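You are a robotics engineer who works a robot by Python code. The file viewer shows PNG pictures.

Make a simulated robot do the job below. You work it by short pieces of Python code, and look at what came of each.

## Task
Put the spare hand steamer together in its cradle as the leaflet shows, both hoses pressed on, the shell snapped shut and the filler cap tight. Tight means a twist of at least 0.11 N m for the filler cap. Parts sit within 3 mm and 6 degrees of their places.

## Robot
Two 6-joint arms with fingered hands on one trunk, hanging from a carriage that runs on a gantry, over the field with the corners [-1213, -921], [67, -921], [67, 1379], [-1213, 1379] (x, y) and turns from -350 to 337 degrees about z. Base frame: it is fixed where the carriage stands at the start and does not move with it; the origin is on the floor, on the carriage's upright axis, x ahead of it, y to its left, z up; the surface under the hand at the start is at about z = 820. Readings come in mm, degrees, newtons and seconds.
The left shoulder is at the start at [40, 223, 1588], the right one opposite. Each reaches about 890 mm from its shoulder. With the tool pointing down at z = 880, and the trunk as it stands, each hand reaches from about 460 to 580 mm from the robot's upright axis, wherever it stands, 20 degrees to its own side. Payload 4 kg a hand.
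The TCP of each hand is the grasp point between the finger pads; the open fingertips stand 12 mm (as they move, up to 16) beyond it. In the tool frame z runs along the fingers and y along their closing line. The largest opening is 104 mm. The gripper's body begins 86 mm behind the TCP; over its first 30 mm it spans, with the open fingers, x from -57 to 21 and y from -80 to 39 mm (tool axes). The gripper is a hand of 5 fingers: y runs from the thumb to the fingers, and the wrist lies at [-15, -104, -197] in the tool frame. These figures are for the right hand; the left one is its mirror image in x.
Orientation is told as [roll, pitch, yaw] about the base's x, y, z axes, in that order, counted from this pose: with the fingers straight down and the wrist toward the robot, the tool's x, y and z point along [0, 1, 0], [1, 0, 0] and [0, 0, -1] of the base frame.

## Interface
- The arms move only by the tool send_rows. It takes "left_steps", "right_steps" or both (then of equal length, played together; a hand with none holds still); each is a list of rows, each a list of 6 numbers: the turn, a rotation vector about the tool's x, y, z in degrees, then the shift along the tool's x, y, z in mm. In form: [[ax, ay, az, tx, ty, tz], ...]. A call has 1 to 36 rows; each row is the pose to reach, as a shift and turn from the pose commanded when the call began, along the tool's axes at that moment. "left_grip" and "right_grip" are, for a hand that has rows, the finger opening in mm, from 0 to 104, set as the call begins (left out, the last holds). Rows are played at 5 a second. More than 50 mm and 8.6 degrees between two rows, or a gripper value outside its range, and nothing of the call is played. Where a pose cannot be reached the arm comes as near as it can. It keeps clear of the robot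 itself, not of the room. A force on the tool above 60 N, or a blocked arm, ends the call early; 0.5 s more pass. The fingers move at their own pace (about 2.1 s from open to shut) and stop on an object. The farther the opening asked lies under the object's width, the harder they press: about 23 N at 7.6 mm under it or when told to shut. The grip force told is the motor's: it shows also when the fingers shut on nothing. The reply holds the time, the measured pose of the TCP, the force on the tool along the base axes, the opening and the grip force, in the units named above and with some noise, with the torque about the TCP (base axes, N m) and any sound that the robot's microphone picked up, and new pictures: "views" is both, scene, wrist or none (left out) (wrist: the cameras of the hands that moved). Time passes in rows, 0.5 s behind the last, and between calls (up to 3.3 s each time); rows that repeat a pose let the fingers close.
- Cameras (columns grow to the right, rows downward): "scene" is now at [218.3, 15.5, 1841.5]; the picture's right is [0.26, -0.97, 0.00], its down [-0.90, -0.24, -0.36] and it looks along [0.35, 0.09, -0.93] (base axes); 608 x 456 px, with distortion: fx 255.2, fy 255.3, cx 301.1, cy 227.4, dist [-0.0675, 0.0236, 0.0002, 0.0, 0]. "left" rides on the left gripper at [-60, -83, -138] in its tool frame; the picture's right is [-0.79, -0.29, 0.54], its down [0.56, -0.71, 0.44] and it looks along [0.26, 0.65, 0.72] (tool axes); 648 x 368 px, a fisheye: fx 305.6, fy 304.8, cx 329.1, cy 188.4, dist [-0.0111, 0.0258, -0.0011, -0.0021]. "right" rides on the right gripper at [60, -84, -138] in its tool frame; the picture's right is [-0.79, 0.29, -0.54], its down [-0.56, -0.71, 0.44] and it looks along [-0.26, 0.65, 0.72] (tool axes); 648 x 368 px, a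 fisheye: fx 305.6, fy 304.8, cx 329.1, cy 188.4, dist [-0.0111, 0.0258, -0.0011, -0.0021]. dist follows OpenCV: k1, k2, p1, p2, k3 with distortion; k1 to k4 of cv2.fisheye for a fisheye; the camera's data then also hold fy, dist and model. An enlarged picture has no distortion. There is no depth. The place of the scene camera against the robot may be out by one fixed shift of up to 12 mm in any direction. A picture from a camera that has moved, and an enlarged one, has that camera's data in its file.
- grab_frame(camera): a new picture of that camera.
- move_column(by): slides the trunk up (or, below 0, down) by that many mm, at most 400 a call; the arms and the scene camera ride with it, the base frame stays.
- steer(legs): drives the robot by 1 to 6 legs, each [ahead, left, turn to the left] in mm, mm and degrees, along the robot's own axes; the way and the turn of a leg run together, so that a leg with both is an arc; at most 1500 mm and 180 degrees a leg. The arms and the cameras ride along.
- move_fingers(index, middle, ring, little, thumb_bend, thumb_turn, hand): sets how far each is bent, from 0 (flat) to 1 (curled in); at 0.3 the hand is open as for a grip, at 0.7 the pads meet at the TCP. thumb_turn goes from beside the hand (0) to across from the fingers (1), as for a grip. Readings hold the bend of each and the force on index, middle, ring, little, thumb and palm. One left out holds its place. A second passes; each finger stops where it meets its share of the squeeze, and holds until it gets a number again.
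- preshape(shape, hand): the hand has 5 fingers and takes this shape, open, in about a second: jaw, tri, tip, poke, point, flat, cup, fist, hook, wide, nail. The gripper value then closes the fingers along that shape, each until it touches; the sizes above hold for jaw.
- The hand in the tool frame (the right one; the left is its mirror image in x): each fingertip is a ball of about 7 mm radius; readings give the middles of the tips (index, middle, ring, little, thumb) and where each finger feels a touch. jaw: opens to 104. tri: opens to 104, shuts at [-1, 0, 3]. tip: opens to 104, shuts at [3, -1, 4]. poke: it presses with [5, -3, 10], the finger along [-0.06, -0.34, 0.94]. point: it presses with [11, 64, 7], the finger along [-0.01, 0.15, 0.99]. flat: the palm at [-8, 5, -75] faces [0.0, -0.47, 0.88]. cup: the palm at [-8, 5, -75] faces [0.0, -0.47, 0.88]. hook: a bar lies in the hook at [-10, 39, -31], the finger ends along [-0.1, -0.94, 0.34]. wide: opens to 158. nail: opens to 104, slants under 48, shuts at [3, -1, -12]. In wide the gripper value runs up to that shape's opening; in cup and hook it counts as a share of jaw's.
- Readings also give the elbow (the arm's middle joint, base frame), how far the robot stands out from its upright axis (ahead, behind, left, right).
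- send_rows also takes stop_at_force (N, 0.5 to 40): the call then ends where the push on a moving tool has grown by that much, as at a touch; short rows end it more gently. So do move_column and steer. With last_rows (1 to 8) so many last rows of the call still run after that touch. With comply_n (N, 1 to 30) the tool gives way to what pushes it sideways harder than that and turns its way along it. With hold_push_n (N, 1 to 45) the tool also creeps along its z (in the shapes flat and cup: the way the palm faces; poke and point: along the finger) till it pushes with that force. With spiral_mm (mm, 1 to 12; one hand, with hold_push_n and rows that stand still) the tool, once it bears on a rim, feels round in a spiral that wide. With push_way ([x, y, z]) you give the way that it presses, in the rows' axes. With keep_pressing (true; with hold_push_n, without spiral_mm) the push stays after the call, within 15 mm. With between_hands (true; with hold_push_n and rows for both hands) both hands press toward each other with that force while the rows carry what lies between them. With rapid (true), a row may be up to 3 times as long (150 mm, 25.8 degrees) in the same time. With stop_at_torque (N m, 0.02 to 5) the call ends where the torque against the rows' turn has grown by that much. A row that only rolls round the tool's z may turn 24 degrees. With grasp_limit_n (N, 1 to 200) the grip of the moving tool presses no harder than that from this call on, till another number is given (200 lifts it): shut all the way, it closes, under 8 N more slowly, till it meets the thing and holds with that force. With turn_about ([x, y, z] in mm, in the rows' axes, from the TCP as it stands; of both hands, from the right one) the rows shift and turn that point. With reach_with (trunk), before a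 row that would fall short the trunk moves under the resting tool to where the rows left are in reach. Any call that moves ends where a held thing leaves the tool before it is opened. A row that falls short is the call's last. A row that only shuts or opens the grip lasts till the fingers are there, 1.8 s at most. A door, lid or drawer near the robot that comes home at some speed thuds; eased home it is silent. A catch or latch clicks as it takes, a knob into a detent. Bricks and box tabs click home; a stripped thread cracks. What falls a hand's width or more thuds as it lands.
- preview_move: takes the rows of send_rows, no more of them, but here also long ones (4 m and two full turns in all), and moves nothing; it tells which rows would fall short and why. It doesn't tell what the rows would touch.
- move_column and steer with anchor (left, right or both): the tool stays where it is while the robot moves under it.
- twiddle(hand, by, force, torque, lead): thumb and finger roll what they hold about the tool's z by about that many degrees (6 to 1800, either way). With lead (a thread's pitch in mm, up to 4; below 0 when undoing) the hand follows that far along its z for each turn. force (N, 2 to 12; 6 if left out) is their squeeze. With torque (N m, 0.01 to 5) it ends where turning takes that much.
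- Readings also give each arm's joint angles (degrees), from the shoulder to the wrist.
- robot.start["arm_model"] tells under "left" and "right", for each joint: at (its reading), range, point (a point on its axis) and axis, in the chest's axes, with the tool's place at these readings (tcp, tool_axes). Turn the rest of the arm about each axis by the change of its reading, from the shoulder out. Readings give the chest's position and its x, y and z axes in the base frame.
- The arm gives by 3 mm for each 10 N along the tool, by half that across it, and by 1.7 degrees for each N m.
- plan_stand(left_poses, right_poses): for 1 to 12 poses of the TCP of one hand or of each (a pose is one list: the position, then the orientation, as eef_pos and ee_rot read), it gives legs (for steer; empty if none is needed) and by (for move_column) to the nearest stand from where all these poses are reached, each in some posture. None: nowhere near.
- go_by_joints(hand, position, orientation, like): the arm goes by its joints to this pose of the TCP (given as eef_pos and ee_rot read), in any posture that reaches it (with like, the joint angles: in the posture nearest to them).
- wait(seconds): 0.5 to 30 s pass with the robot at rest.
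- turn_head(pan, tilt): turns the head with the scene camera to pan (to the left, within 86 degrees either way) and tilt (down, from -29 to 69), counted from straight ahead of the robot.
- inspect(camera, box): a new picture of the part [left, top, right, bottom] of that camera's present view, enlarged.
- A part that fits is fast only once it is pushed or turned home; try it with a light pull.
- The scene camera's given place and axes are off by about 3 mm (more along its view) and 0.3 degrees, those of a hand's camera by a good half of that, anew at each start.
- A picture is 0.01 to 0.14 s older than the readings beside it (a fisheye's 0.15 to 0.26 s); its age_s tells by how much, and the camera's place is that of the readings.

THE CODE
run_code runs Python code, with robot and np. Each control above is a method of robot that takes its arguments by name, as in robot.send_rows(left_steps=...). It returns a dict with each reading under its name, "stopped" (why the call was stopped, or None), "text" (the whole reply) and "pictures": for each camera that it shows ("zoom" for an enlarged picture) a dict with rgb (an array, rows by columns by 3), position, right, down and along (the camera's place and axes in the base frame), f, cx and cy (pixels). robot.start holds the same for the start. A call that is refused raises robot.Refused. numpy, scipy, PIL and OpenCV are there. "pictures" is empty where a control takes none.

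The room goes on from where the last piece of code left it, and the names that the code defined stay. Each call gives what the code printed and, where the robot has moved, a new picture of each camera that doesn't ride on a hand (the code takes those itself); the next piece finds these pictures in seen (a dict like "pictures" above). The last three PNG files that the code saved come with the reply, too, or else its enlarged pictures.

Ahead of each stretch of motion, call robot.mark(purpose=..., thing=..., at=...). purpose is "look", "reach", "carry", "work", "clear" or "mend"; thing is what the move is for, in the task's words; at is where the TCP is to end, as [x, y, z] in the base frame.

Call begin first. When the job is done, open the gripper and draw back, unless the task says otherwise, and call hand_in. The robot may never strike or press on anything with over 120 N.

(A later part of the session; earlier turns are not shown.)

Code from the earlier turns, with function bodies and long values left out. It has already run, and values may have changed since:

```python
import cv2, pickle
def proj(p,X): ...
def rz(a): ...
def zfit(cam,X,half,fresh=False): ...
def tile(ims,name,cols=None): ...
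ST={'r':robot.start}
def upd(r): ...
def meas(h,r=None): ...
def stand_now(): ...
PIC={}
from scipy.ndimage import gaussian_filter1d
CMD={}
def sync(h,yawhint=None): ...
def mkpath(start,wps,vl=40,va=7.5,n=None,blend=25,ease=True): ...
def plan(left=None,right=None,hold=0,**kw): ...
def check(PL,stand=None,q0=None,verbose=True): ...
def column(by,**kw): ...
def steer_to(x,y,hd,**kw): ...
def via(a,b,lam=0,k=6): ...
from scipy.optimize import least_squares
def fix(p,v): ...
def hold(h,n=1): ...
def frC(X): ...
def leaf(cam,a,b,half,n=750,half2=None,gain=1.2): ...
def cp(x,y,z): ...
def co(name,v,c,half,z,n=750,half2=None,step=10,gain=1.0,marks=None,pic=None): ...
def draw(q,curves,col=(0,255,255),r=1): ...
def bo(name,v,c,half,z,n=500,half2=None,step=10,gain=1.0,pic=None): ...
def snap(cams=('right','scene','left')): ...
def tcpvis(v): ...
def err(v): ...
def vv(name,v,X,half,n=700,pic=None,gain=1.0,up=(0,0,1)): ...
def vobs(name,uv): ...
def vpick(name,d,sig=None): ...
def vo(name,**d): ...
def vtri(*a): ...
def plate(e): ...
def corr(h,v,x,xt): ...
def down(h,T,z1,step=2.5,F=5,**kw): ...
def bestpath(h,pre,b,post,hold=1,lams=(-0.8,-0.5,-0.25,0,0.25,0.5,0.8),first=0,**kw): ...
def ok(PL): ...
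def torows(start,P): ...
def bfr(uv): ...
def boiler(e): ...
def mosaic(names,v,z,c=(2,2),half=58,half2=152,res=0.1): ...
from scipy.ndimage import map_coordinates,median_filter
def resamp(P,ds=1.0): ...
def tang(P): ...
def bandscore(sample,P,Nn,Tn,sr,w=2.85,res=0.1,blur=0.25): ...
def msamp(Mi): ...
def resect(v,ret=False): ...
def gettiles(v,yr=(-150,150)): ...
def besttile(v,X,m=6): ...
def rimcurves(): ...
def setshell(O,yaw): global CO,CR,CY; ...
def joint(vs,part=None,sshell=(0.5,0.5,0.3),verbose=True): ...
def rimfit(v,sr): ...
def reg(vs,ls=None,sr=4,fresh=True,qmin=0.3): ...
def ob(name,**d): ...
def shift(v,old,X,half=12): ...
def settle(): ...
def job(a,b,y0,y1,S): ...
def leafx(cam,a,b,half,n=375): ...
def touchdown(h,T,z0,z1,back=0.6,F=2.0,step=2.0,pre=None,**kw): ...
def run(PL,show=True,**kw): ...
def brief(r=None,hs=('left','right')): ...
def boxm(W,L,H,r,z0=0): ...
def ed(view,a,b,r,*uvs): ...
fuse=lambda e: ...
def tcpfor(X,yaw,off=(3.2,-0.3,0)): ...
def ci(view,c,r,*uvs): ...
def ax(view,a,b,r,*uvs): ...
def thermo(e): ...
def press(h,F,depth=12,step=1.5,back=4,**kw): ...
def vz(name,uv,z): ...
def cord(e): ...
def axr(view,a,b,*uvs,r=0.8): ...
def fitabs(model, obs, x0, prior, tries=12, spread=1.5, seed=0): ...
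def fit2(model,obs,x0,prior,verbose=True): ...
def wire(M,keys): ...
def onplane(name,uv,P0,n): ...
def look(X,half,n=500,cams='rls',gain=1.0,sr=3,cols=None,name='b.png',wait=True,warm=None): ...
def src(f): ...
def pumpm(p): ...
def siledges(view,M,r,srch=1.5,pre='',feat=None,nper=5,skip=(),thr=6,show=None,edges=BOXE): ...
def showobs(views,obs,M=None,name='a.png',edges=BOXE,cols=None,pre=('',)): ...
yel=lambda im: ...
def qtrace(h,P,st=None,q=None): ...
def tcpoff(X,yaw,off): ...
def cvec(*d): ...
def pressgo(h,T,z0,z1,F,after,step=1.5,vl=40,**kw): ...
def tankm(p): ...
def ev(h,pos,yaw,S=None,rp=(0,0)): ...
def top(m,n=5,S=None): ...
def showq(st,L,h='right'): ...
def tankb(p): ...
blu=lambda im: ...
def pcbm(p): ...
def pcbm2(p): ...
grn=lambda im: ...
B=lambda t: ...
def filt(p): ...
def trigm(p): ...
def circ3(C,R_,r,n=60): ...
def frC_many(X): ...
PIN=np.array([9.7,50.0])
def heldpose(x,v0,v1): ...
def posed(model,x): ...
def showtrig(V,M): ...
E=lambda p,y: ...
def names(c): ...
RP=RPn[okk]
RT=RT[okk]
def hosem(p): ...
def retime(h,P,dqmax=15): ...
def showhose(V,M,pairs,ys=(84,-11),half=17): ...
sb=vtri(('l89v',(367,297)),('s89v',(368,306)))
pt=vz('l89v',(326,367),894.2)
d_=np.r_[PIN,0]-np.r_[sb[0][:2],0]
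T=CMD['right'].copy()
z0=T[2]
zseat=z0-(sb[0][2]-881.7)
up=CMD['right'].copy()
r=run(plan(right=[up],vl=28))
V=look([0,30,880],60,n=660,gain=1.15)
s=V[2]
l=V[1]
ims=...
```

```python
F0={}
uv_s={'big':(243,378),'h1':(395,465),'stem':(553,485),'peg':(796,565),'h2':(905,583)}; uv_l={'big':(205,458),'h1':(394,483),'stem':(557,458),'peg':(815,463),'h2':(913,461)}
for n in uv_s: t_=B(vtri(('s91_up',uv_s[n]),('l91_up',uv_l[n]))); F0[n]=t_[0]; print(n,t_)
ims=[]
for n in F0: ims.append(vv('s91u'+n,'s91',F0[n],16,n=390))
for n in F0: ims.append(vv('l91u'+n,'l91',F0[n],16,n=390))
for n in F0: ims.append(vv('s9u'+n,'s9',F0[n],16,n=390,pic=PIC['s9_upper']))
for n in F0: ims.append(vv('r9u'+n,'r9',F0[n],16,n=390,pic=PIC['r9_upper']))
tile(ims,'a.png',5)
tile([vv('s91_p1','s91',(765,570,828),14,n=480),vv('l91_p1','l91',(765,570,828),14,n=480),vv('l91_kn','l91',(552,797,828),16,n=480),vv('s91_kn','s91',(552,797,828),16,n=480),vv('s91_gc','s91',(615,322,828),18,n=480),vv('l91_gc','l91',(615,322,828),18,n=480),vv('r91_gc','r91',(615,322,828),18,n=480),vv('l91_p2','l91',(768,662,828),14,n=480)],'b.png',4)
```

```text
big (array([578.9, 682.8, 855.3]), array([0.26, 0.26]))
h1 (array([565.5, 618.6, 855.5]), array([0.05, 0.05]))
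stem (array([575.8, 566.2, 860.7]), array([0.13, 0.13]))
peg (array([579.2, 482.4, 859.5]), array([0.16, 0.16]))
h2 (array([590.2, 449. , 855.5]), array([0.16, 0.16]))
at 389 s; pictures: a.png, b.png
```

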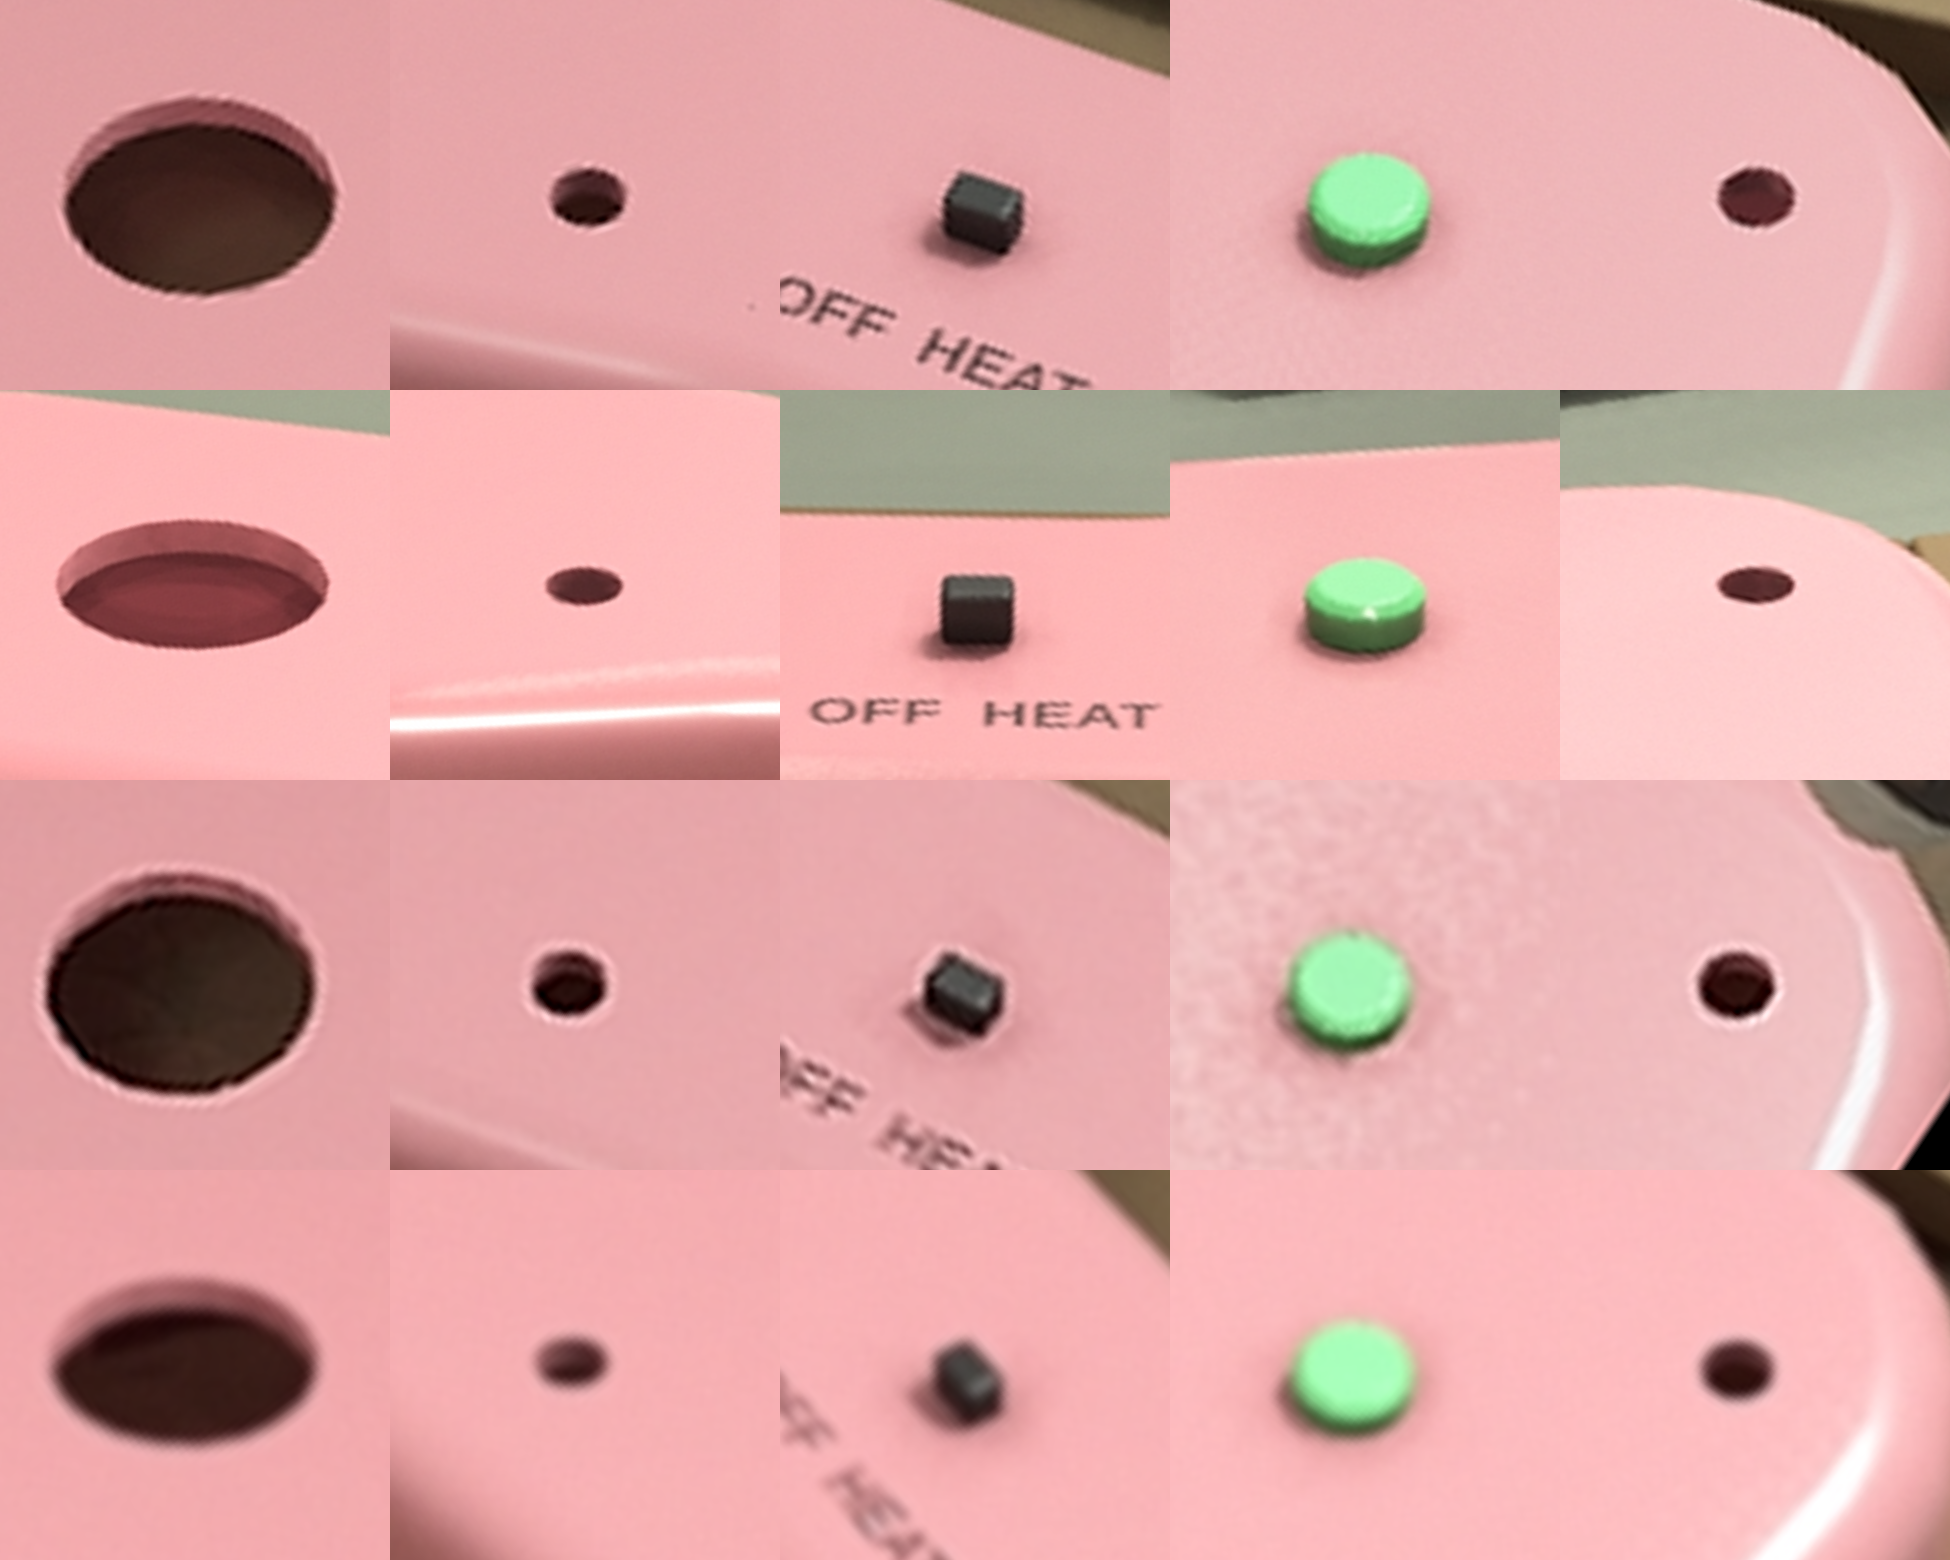

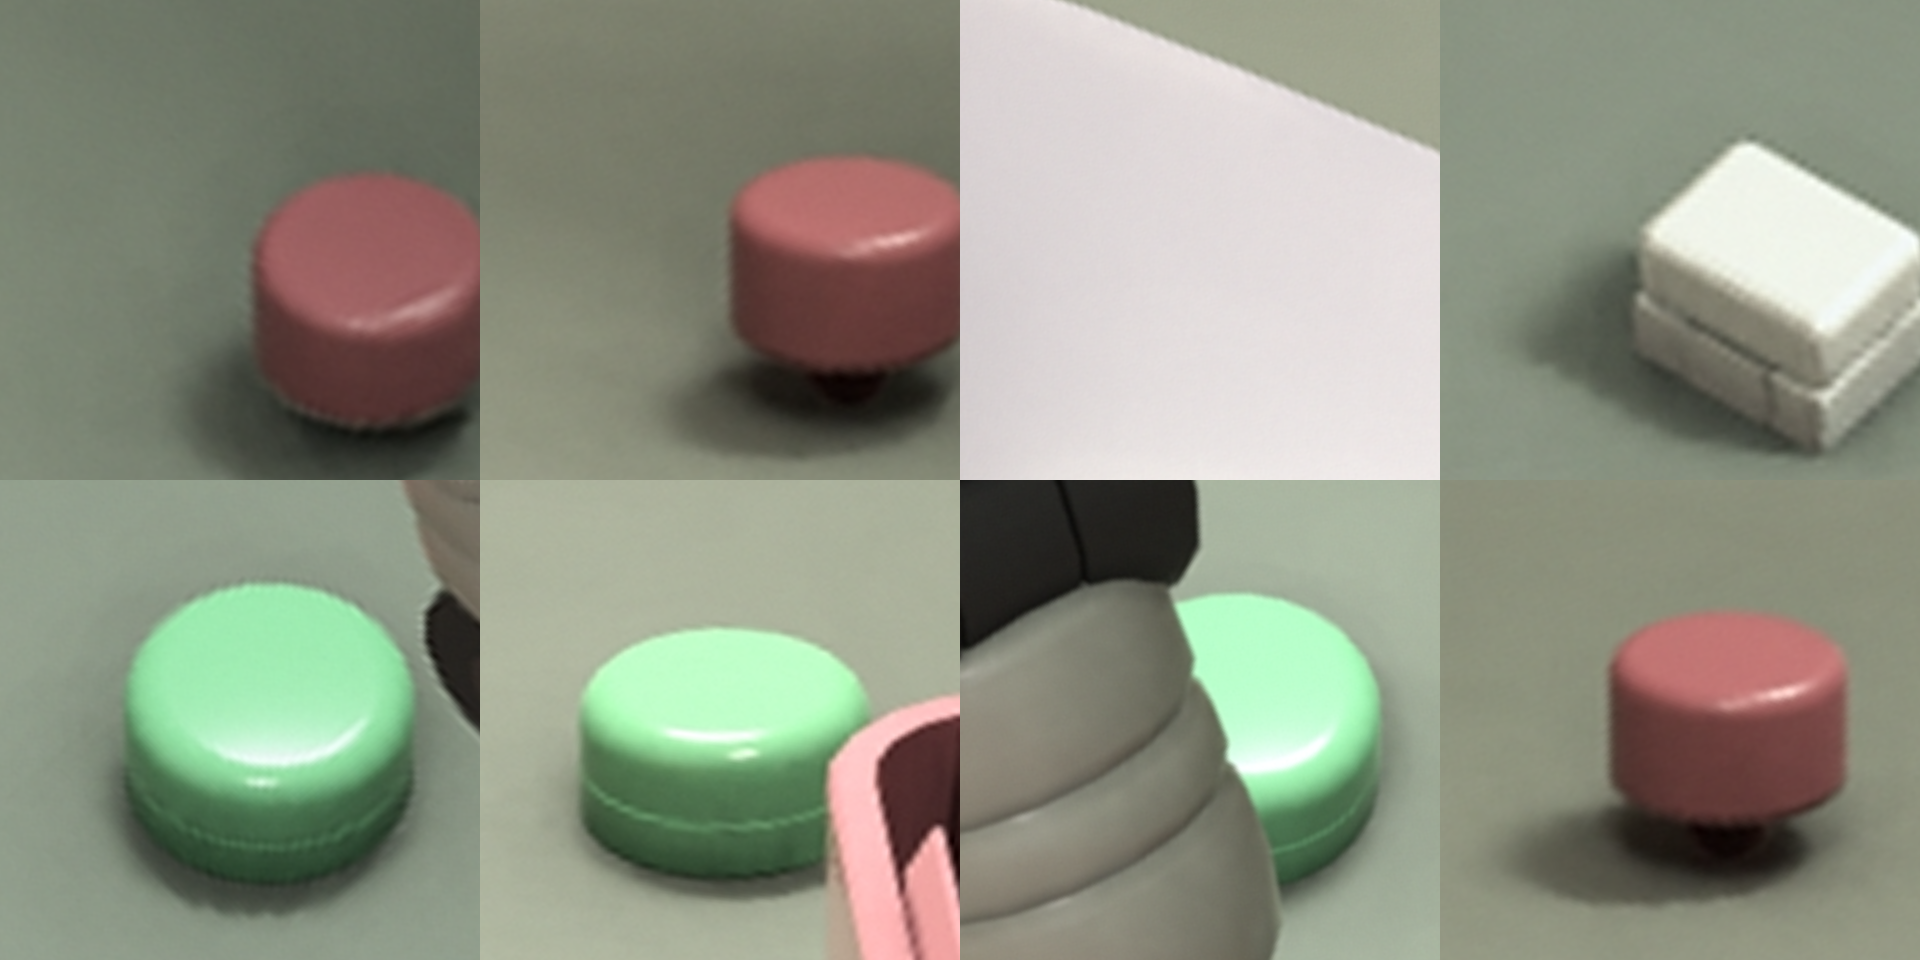

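```python
uv_s={'big':(201,194),'h1':(199,197),'stem':(205,190),'peg':(200,195),'h2':(197,196)}; uv_l={'big':(192,194),'h1':(194,195),'stem':(198,194),'peg':(195,195),'h2':(196,195)}
F1={}
for n in uv_s: t_=vtri(('s91u'+n,uv_s[n]),('l91u'+n,uv_l[n])); F1[n]=frC(t_[0]); print(n,F1[n],t_[1])
NRM=np.c_[RT[:,1],-RT[:,0]]; cen_=RP.mean(0); sg=np.sign(((RP-cen_)*NRM).sum(1).mean()); NRM=NRM*sg
OUT=RP+1.42*NRM
TU=[zfit('scene',(570,y_,840),75) for y_ in(690,585,480)]
def uworld(P2,pose,z): return np.c_[np.asarray(P2)@rz(pose[2])[:2,:2].T+pose[:2],np.full(len(P2),z)]
yaw0=-180+0.1; pose=np.r_[F1['big'][:2]-rz(yaw0)[:2,:2]@np.array([-5.5,-105]),yaw0]; print(pose)
def edgefit(pose,tiles,v,z,sr=3):
    obs=[]
    for p in tiles:
        q=fix(p,v); H_,W_=q['rgb'].shape[:2]; X=uworld(OUT,pose,z); Nn=np.c_[NRM@rz(pose[2])[:2,:2].T,np.zeros(len(X))]
        toc=q['position']-X; toc[:,2]=0; toc/=np.linalg.norm(toc,axis=1)[:,None]; face=(toc*Nn).sum(1)>0.35
        im=cv2.GaussianBlur(q['rgb'].astype(np.float32),(0,0),1.0); f=(im[...,0]-im[...,1])/(im.sum(2)+30)+ (im[...,2]-im[...,1])/(im.sum(2)+30)
        s=np.arange(-sr,sr,0.1)
        for i in np.where(face)[0]:
            uv=proj(q,X[i]+s[:,None]*Nn[i])
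            if uv.min()<3 or uv[:,0].max()>W_-4 or uv[:,1].max()>H_-4: continue
            pr=map_coordinates(f,[uv[:,1],uv[:,0]],order=1); g=-np.gradient(gaussian_filter1d(pr,2)); j=g.argmax()
            if 2<j<len(s)-3 and pr[max(j-10,0)]-pr[min(j+10,len(s)-1)]>0.04: obs.append((i,X[i]+s[j]*Nn[i]))
    I=np.array([o[0] for o in obs]); Yp=np.array([o[1] for o in obs])
    def f(p): return ((Yp[:,:2]-uworld(OUT[I],p,z)[:,:2])*(NRM[I]@rz(p[2])[:2,:2].T)).sum(1)
    s=least_squares(f,pose,loss='cauchy',f_scale=0.3); return s.x,f(s.x),I,Yp
for z in(825.5,826.5):
    p_,res,I,Yp=edgefit(pose,TU,'s91',z); p_,res,I,Yp=edgefit(p_,TU,'s91',z,1.5); print(z,p_,len(res),np.median(np.abs(res)))
    print({n:((F1[n][:2]-p_[:2])@rz(p_[2])[:2,:2]).round(2) for n in F1})
ims=[draw(fix(p,'s91'),[uworld(OUT,p_,826.5)],r=2).resize((660,495)) for p in TU]; tile(ims,'a.png')
```

```text
big [579.9  683.03 854.63] [0.27 0.27]
h1 [565.84 618.52 855.13] [0.2 0.2]
stem [577.24 565.91 859.95] [0.03 0.03]
peg [579.74 482.18 859.06] [0.12 0.12]
h2 [590.23 448.82 855.38] [0.05 0.05]
[ 574.58  578.02 -179.9 ]
825.5 [ 570.22  577.44 -180.82] 91 0.0699445710428811
{'big': array([  -8.16, -105.72]), 'h1': array([  4.97, -41.01]), 'stem': array([-7.18, 11.42]), 'peg': array([-10.89,  95.12]), 'h2': array([-21.86, 128.32])}
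826.5 [ 569.82  577.53 -180.69] 91 0.08262083526252001
{'big': array([  -8.81, -105.62]), 'h1': array([  4.47, -40.94]), 'stem': array([-7.56, 11.52]), 'peg': array([-11.07,  95.22]), 'h2': array([-21.96, 128.45])}
at 389 s; pictures: a.png
```

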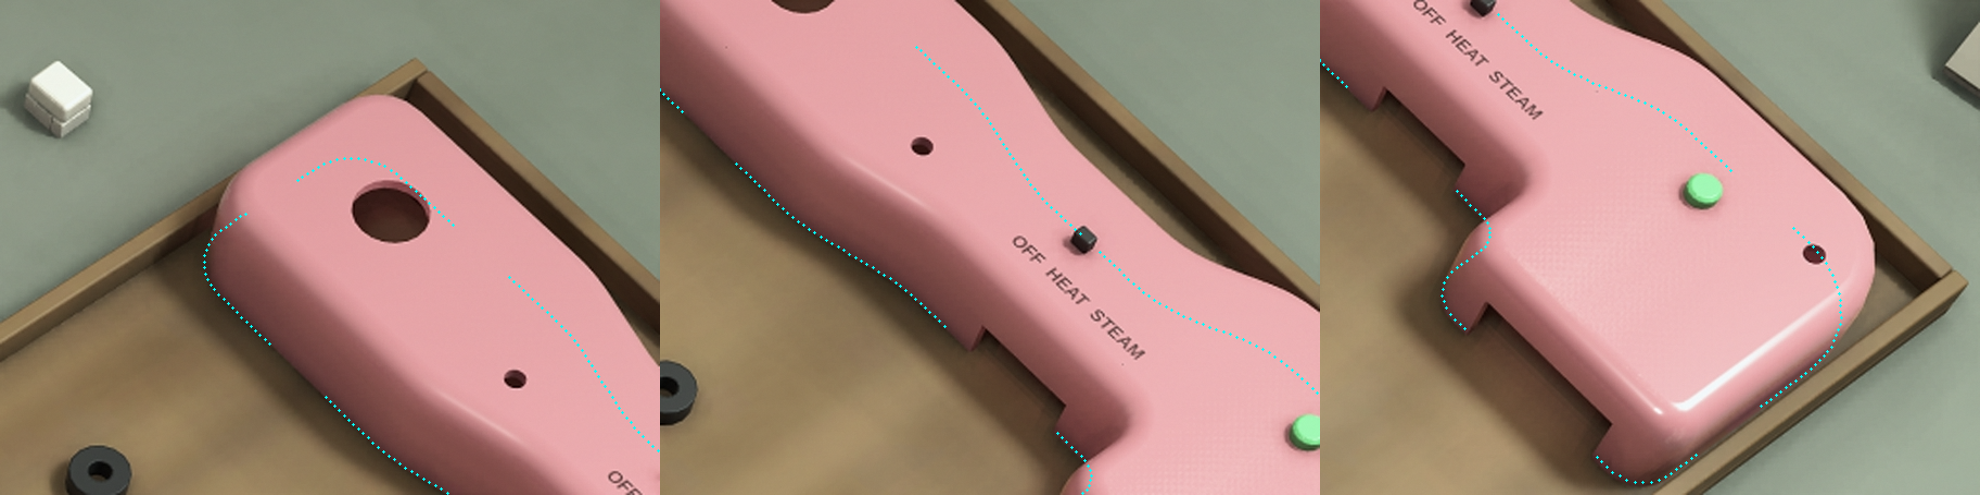

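```python
toU=lambda X,p=p_:np.r_[(np.asarray(X)[:2]-p[:2])@rz(p[2])[:2,:2],X[2]-826.5]
dzs={'big':0,'h1':0,'stem':5.2,'peg':4,'h2':0}
for Hh in(31,32,33):
    print(Hh,{n:toU(frC(vz('s91u'+n,uv_s[n],826.5+Hh+dzs[n]))).round(2) for n in uv_s})
print(OUT[np.abs(RP[:,1]+105)<12],OUT[np.abs(RP[:,1]-0)<4],OUT[np.abs(RP[:,1]+10)<2],OUT[np.abs(RP[:,1]-20)<2],OUT[np.abs(RP[:,1]-47)<2],OUT[np.abs(RP[:,1]+20)<2],OUT[np.abs(RP[:,1]+30)<2])
UPOSE=p_.copy()
S11=np.array([(x_,y_,h_,z_) for x_ in(-220,-150,-80,-10,55) for y_ in range(0,1001,50) for h_ in range(-90,61,10) for z_ in(1411,1450,1497)],float); print(S11.shape)
gp=uworld([[-5,0]],UPOSE,845)[0]; gq=cp(-5,0,889)
for h in('left','right'):
    for y0,y1 in((-180.7,-18.7),(179.3,-18.7),(-0.7,161.3),(-0.7,-198.7)):
        m=np.minimum(ev(h,gp,y0,S11),np.minimum(ev(h,gq,y1,S11),ev(h,np.array(gq)+[0,0,30],y1,S11))); print(h,y0,y1,(ev(h,gp,y0,S11)>8).sum(),(ev(h,gq,y1,S11)>8).sum(),top(m,4,S11))
```

```text
31 {'big': array([  -6.39, -103.82,   31.  ]), 'h1': array([  6.45, -39.69,  31.  ]), 'stem': array([-5.31, 12.58, 36.2 ]), 'peg': array([-8.99, 95.99, 35.  ]), 'h2': array([-20.18, 128.96,  31.  ])}
32 {'big': array([  -5.58, -103.31,   32.  ]), 'h1': array([  7.24, -39.26,  32.  ]), 'stem': array([-4.51, 12.95, 37.2 ]), 'peg': array([-8.18, 96.26, 36.  ]), 'h2': array([-19.36, 129.19,  32.  ])}
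33 {'big': array([  -4.78, -102.79,   33.  ]), 'h1': array([  8.03, -38.82,  33.  ]), 'stem': array([-3.69, 13.32, 38.2 ]), 'peg': array([-7.37, 96.52, 37.  ]), 'h2': array([-18.53, 129.41,  33.  ])}
[[ -41.87 -104.75]
 [ -41.9  -106.72]
 [ -41.96 -108.75]
 [ -41.93 -110.75]
 [ -41.96 -112.74]
 [ -41.97 -114.76]
 [ -41.97 -116.76]
 [  29.83 -115.76]
 [  29.86 -113.77]
 [  29.87 -111.76]
 [  29.87 -109.76]
 [  29.87 -107.76]
 [  29.86 -105.74]] [[-32.57  -1.87]
 [-32.57  -3.87]
 [ 21.17  -2.7 ]] [[-32.66  -9.85]
 [-32.67 -11.86]
 [ 21.1  -10.73]
 [ 21.16  -8.73]] [[-32.57  20.11]
 [-32.54  18.12]] [[-41.04  47.95]
 [-40.18  46.15]
 [-39.28  44.37]
 [ 21.37  45.41]
 [ 21.37  47.4 ]] [[-33.1  -19.69]
 [-33.39 -21.63]
 [ 21.63 -20.53]
 [ 21.44 -18.58]] [[-35.08 -29.33]
 [-35.57 -31.29]
 [ 23.59 -30.12]
 [ 23.1  -28.21]]
(5040, 4)
left -180.7 -18.7 182 773 [((-10, 800, -90, 1411), 30), ((-10, 750, -90, 1450), 29), ((-10, 750, -90, 1411), 28), ((-10, 700, -90, 1450), 27)]
left 179.3 -18.7 0 773 [((-220, 0, -90, 1411), -99), ((-220, 0, -90, 1450), -99), ((-220, 0, -90, 1497), -99), ((-220, 0, -80, 1411), -99)]
left -0.7 161.3 923 0 [((-220, 0, -90, 1411), -99), ((-220, 0, -90, 1450), -99), ((-220, 0, -90, 1497), -99), ((-220, 0, -80, 1411), -99)]
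left -0.7 -198.7 923 200 [((55, 650, -90, 1497), 7), ((55, 600, -90, 1497), 6), ((-10, 600, -90, 1497), 5), ((-80, 500, -80, 1497), 4)]
right -180.7 -18.7 0 833 [((-220, 0, -90, 1411), -99), ((-220, 0, -90, 1450), -99), ((-220, 0, -90, 1497), -99), ((-220, 0, -80, 1411), -99)]
right 179.3 -18.7 62 833 [((55, 350, 60, 1450), 4), ((55, 350, 60, 1411), 1), ((55, 300, 60, 1411), -3), ((55, 1000, 60, 1497), -99)]
right -0.7 161.3 585 248 [((-80, 450, 50, 1497), 24), ((-80, 400, 50, 1450), 22), ((-150, 450, 50, 1411), 22), ((-80, 500, 50, 1497), 22)]
right -0.7 -198.7 585 0 [((-220, 0, -90, 1411), -99), ((-220, 0, -90, 1450), -99), ((-220, 0, -90, 1497), -99), ((-220, 0, -80, 1411), -99)]
at 389 s; pictures: none, as the robot has not moved
```

```python
UF={n:toU(frC(vz('s91u'+n,uv_s[n],826.5+31.5+dzs[n]))) for n in uv_s}; print(UF)
kn=[frC(vz('s91_kn',uv,831.5)) for uv in((306,145),(203,237),(384,335))]; print(kn); d_=kn[2]-kn[1]; print(np.degrees(np.arctan2(d_[1],d_[0])),np.linalg.norm(d_),np.linalg.norm(kn[0]-kn[1]))
KN=(kn[0]+kn[2])/2; P1=frC(vz('s91_p1',(372,250),833.5)); P2=frC(vz('l91_p2',(288,178),833.5)); GC=frC(vz('s91_gc',(270,218),830.5)); print(KN,P1,P2,GC)
S12=np.array([(x_,y_,h_,z_) for x_ in(-150,-80,-10,55) for y_ in range(150,801,50) for h_ in range(0,91,10) for z_ in(1411,1450,1497)],float); print(S12.shape)
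E=lambda p,y: ev('right',p,y,S12); YS=[-90,-60,-30,0,30,60,90,120,150,180]
anyE=lambda p: np.max([E(p,y) for y in YS],0)
ka=np.degrees(np.arctan2(d_[1],d_[0]))%180
MM={'shell':np.min([E(gp,-0.7),E(gq,161.3),E(np.array(gq)+[0,0,30],161.3)],0),
'gcap':np.minimum(anyE((GC[0],GC[1],834)),anyE(cp(-8.6,96,915))),
'p1':np.minimum(anyE((P1[0],P1[1],834)),anyE(cp(-20,129,912))),
'p2':np.minimum(anyE((P2[0],P2[1],834)),anyE(cp(7,-39.5,912))),
'p2b':np.minimum(anyE((P2[0],P2[1],834)),anyE(cp(-20,129,912))),
'p1b':np.minimum(anyE((P1[0],P1[1],834)),anyE(cp(7,-39.5,912))),
'knob':np.max([np.minimum(E((KN[0],KN[1],834),round(ka-18+a)),E(cp(-5,12.8,915),71-18+b)) for a in(-180,-90,0,90) for b in(-180,-90,0,90) if (a-b)%180==0],0),
'cap':np.minimum(anyE((303,-130,845)),anyE(cp(-6,-105,925)))}
for k_,m in MM.items(): print(k_,(m>10).sum(),top(m,3,S12))
print('all but cap',top(np.min([MM[k_] for k_ in('shell','gcap','p1','p2','knob')],0),5,S12))
print('small',top(np.min([MM[k_] for k_ in('gcap','p1','p2','knob')],0),5,S12))
print('shell+gcap+knob',top(np.min([MM[k_] for k_ in('gcap','shell','knob')],0),5,S12))
```

```text
{'big': array([  -5.98, -103.57,   31.5 ]), 'h1': array([  6.85, -39.48,  31.5 ]), 'stem': array([-4.9 , 12.76, 36.7 ]), 'peg': array([-8.58, 96.12, 35.5 ]), 'h2': array([-19.76, 129.08,  31.5 ])}
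[array([558.98, 797.05, 831.5 ]), array([548.  , 796.81, 831.5 ]), array([548.7 , 781.82, 831.5 ])]
-87.30792008765012 15.006375311846577 10.989604178495233
[553.84 789.44 831.5 ] [761.16 560.52 833.5 ] [764.77 658.67 833.5 ] [615.17 319.72 830.5 ]
(1680, 4)
shell 43 [((-80, 450, 50, 1497), 24), ((-80, 400, 50, 1450), 22), ((-150, 450, 50, 1411), 22)]
gcap 623 [((-80, 450, 40, 1411), 41), ((-80, 150, 60, 1411), 39), ((55, 750, 10, 1411), 39)]
p1 95 [((55, 750, 20, 1411), 29), ((55, 700, 20, 1411), 29), ((55, 800, 20, 1411), 26)]
p2 3 [((55, 750, 20, 1411), 23), ((55, 700, 20, 1411), 18), ((55, 750, 30, 1450), 18)]
p2b 30 [((55, 800, 20, 1411), 27), ((55, 750, 20, 1411), 24), ((55, 600, 30, 1411), 23)]
p1b 22 [((55, 750, 20, 1411), 23), ((55, 650, 20, 1411), 20), ((55, 600, 20, 1411), 20)]
knob 19 [((-80, 800, 20, 1411), 24), ((-80, 800, 40, 1497), 23), ((-80, 750, 20, 1411), 22)]
cap 388 [((-80, 500, 10, 1450), 44), ((-80, 550, 10, 1411), 43), ((-10, 550, 0, 1411), 41)]
all but cap [((55, 750, 20, 1450), 0), ((55, 800, 90, 1497), -99), ((55, 800, 90, 1450), -99), ((55, 800, 90, 1411), -99), ((55, 800, 80, 1497), -99)]
small [((55, 800, 20, 1450), 9), ((55, 750, 20, 1450), 0), ((55, 800, 10, 1411), -2), ((-10, 750, 30, 1411), -4), ((55, 800, 30, 1497), -80)]
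shell+gcap+knob [((-150, 600, 50, 1411), 8), ((-10, 650, 30, 1497), 7), ((55, 750, 20, 1450), 5), ((-10, 650, 40, 1497), 1), ((-10, 650, 30, 1450), 0)]
at 389 s; pictures: none, as the robot has not moved
```

```python
import inspect as _i
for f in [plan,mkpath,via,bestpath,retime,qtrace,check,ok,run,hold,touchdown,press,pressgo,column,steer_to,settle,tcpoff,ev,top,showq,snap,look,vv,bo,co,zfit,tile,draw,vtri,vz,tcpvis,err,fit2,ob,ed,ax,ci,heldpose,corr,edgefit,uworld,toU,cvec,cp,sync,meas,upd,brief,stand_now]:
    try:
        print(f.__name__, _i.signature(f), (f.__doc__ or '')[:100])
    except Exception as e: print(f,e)
print(ST['r']['text'])
```

```text
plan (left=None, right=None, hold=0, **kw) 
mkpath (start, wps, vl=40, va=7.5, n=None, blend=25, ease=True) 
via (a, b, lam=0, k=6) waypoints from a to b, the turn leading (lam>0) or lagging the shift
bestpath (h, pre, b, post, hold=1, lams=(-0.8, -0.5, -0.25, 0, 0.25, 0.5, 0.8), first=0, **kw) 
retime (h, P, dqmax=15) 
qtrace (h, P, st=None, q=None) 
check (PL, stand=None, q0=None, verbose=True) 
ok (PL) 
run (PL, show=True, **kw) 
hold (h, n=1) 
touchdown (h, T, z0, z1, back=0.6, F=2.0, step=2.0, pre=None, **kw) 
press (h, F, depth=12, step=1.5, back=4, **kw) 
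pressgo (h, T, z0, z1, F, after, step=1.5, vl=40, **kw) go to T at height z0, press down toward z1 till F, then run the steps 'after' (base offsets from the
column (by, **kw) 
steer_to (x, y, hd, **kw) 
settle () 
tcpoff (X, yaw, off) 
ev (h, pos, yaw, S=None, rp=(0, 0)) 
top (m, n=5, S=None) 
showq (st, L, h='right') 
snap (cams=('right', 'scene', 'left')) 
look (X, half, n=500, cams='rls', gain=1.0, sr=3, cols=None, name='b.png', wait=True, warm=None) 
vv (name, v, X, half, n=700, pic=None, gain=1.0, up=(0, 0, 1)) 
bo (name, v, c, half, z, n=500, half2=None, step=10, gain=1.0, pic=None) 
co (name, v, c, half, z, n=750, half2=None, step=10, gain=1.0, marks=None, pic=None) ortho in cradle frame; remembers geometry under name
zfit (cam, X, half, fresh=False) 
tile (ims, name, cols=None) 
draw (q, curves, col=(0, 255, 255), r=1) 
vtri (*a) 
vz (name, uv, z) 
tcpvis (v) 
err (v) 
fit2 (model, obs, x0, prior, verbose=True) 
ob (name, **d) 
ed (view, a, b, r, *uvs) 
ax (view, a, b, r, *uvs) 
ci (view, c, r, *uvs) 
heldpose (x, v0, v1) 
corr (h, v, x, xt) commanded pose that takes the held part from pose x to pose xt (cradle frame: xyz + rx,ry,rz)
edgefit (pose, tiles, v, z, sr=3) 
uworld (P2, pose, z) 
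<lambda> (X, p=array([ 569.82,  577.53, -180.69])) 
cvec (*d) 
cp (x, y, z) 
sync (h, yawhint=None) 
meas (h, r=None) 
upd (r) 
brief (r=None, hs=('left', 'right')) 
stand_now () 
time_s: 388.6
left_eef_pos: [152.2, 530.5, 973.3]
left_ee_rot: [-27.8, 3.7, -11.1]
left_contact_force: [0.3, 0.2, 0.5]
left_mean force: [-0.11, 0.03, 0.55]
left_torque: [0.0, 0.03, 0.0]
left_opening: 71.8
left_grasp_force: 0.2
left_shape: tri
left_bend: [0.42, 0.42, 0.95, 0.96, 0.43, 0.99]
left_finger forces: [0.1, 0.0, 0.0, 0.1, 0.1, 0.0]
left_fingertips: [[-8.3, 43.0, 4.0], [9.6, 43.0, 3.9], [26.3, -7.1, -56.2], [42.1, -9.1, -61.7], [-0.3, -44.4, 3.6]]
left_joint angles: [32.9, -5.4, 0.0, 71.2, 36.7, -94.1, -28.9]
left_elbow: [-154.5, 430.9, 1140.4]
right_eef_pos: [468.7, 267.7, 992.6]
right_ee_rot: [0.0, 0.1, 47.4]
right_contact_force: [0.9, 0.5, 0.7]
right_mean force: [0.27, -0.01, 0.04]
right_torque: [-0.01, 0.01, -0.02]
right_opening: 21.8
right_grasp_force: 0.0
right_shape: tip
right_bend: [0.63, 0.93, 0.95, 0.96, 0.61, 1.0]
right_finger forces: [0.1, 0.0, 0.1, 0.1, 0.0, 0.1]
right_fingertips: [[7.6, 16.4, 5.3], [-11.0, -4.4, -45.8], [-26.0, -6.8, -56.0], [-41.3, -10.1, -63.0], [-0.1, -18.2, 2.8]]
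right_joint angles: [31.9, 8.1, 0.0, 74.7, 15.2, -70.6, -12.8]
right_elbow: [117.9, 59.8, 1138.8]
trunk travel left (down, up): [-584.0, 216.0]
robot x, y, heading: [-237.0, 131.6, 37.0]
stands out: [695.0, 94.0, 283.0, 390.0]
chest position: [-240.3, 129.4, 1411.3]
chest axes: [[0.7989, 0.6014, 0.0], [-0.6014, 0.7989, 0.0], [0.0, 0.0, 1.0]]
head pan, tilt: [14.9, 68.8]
at 389 s; pictures: none, as the robot has not moved
```

```python
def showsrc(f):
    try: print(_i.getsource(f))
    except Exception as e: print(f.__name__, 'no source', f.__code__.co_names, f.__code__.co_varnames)
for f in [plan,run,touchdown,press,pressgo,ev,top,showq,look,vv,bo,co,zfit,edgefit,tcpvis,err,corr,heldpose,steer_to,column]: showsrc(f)
snap()
from PIL import Image
Image.fromarray(PIC['scene']['rgb']).resize((1216,912)).save('a.png')
tile([PIC['right']['rgb'],PIC['left']['rgb']],'b.png')
```

```text
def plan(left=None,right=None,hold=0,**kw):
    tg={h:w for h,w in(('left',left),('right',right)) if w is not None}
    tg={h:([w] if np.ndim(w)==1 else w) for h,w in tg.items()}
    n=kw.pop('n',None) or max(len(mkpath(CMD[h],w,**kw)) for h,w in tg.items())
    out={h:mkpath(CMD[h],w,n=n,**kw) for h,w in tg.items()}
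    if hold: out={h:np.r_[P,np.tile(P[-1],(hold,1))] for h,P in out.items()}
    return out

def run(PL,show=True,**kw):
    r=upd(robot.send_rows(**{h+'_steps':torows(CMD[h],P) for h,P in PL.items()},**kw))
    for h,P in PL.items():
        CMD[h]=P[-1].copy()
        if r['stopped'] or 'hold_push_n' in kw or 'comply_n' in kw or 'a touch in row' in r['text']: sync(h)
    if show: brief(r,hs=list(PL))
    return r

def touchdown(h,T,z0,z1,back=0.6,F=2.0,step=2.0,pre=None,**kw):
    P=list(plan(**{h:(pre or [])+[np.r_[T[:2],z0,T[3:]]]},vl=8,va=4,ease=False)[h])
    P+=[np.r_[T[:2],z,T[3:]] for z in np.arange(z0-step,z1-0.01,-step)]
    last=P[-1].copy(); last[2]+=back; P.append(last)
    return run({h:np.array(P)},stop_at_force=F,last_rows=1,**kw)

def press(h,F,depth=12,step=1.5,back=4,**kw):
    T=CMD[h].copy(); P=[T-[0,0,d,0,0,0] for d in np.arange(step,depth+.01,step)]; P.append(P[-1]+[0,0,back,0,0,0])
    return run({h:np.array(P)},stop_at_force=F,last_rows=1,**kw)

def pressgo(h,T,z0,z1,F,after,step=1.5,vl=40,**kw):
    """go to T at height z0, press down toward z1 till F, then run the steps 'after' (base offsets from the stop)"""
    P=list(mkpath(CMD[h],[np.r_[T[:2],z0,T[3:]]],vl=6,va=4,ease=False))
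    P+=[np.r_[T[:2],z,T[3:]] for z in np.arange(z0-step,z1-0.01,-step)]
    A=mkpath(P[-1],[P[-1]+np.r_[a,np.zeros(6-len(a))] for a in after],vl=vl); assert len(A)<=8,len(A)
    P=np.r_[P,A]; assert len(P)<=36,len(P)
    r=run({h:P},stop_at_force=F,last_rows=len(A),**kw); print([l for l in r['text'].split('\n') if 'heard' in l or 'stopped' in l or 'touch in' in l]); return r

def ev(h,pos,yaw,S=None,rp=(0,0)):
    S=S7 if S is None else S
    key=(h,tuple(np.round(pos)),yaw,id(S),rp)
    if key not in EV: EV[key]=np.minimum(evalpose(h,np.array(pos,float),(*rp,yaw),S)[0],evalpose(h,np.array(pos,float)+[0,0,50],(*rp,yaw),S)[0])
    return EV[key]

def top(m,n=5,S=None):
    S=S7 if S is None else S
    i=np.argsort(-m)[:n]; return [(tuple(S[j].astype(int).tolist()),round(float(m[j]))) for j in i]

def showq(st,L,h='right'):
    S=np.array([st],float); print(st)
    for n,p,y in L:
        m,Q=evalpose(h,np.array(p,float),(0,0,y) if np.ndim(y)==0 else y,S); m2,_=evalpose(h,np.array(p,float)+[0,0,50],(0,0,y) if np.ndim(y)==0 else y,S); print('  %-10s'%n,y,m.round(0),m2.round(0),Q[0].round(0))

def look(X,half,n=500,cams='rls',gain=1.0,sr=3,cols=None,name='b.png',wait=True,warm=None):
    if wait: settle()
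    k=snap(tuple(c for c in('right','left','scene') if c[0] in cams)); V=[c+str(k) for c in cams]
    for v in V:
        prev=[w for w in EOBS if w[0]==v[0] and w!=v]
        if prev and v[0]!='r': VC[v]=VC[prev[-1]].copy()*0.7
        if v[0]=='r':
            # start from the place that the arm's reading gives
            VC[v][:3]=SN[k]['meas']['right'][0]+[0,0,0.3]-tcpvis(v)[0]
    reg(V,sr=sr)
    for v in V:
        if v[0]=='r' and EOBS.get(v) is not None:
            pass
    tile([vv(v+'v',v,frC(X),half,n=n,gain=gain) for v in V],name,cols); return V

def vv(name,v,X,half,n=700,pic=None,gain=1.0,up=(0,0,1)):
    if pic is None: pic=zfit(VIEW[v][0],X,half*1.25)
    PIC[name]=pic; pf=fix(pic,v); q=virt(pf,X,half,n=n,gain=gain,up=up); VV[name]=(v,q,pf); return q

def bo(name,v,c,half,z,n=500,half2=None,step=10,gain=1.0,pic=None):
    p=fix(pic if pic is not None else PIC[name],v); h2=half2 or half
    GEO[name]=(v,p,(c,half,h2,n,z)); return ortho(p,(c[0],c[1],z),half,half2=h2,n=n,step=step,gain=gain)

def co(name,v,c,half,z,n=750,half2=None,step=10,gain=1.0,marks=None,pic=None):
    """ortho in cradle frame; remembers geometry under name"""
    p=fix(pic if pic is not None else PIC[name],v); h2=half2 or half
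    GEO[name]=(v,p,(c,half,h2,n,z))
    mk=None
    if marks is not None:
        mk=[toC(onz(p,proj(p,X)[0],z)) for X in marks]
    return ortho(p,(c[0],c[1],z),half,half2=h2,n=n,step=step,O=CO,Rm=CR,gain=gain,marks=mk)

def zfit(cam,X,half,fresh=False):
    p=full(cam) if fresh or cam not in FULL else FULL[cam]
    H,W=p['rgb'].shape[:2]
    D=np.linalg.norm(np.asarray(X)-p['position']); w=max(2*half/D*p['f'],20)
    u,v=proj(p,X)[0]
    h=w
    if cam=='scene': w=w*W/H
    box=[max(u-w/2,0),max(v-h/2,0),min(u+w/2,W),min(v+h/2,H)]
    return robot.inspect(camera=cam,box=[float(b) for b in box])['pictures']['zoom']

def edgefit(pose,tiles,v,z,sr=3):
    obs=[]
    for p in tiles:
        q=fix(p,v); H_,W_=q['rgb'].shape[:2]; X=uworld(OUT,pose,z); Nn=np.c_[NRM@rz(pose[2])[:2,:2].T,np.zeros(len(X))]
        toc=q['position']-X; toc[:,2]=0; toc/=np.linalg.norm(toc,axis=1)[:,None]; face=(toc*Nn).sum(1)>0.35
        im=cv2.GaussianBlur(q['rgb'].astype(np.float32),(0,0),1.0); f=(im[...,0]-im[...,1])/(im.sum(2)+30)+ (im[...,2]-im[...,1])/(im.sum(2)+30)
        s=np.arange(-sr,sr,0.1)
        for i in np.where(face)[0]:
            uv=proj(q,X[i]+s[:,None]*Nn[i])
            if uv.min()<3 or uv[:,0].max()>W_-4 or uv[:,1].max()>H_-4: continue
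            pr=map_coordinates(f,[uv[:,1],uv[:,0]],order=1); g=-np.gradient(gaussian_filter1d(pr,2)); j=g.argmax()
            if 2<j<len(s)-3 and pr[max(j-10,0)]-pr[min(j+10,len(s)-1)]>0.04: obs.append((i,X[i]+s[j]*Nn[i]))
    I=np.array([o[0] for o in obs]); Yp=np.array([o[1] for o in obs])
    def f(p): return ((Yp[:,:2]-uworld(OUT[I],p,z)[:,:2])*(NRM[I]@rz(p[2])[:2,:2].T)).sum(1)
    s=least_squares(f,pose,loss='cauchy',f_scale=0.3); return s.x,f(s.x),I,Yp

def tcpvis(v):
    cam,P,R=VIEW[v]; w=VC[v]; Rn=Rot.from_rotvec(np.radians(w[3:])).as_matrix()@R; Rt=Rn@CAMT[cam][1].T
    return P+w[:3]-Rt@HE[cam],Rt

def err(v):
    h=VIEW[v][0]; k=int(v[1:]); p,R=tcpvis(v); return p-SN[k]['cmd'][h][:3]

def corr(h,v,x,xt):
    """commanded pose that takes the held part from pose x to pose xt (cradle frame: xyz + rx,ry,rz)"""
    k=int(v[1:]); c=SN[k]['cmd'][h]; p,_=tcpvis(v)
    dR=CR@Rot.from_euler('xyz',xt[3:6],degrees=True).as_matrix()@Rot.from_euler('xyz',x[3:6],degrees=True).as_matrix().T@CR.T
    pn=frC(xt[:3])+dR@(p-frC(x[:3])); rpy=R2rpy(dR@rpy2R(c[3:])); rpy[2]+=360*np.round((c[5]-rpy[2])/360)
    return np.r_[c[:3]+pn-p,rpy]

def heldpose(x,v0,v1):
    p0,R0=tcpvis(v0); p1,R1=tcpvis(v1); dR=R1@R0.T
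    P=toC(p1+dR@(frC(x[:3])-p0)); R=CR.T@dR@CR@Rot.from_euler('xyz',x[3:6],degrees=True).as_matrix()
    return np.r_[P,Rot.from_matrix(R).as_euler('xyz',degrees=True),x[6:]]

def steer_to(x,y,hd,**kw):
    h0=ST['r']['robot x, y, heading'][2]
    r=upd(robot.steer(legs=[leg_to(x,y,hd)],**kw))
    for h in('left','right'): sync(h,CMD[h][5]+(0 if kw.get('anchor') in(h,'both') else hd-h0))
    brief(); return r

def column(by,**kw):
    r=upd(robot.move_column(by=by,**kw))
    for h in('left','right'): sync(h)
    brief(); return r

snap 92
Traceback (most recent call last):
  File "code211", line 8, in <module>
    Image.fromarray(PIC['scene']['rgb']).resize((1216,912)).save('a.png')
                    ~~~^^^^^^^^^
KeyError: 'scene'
at 389 s; pictures: none, as the robot has not moved
```

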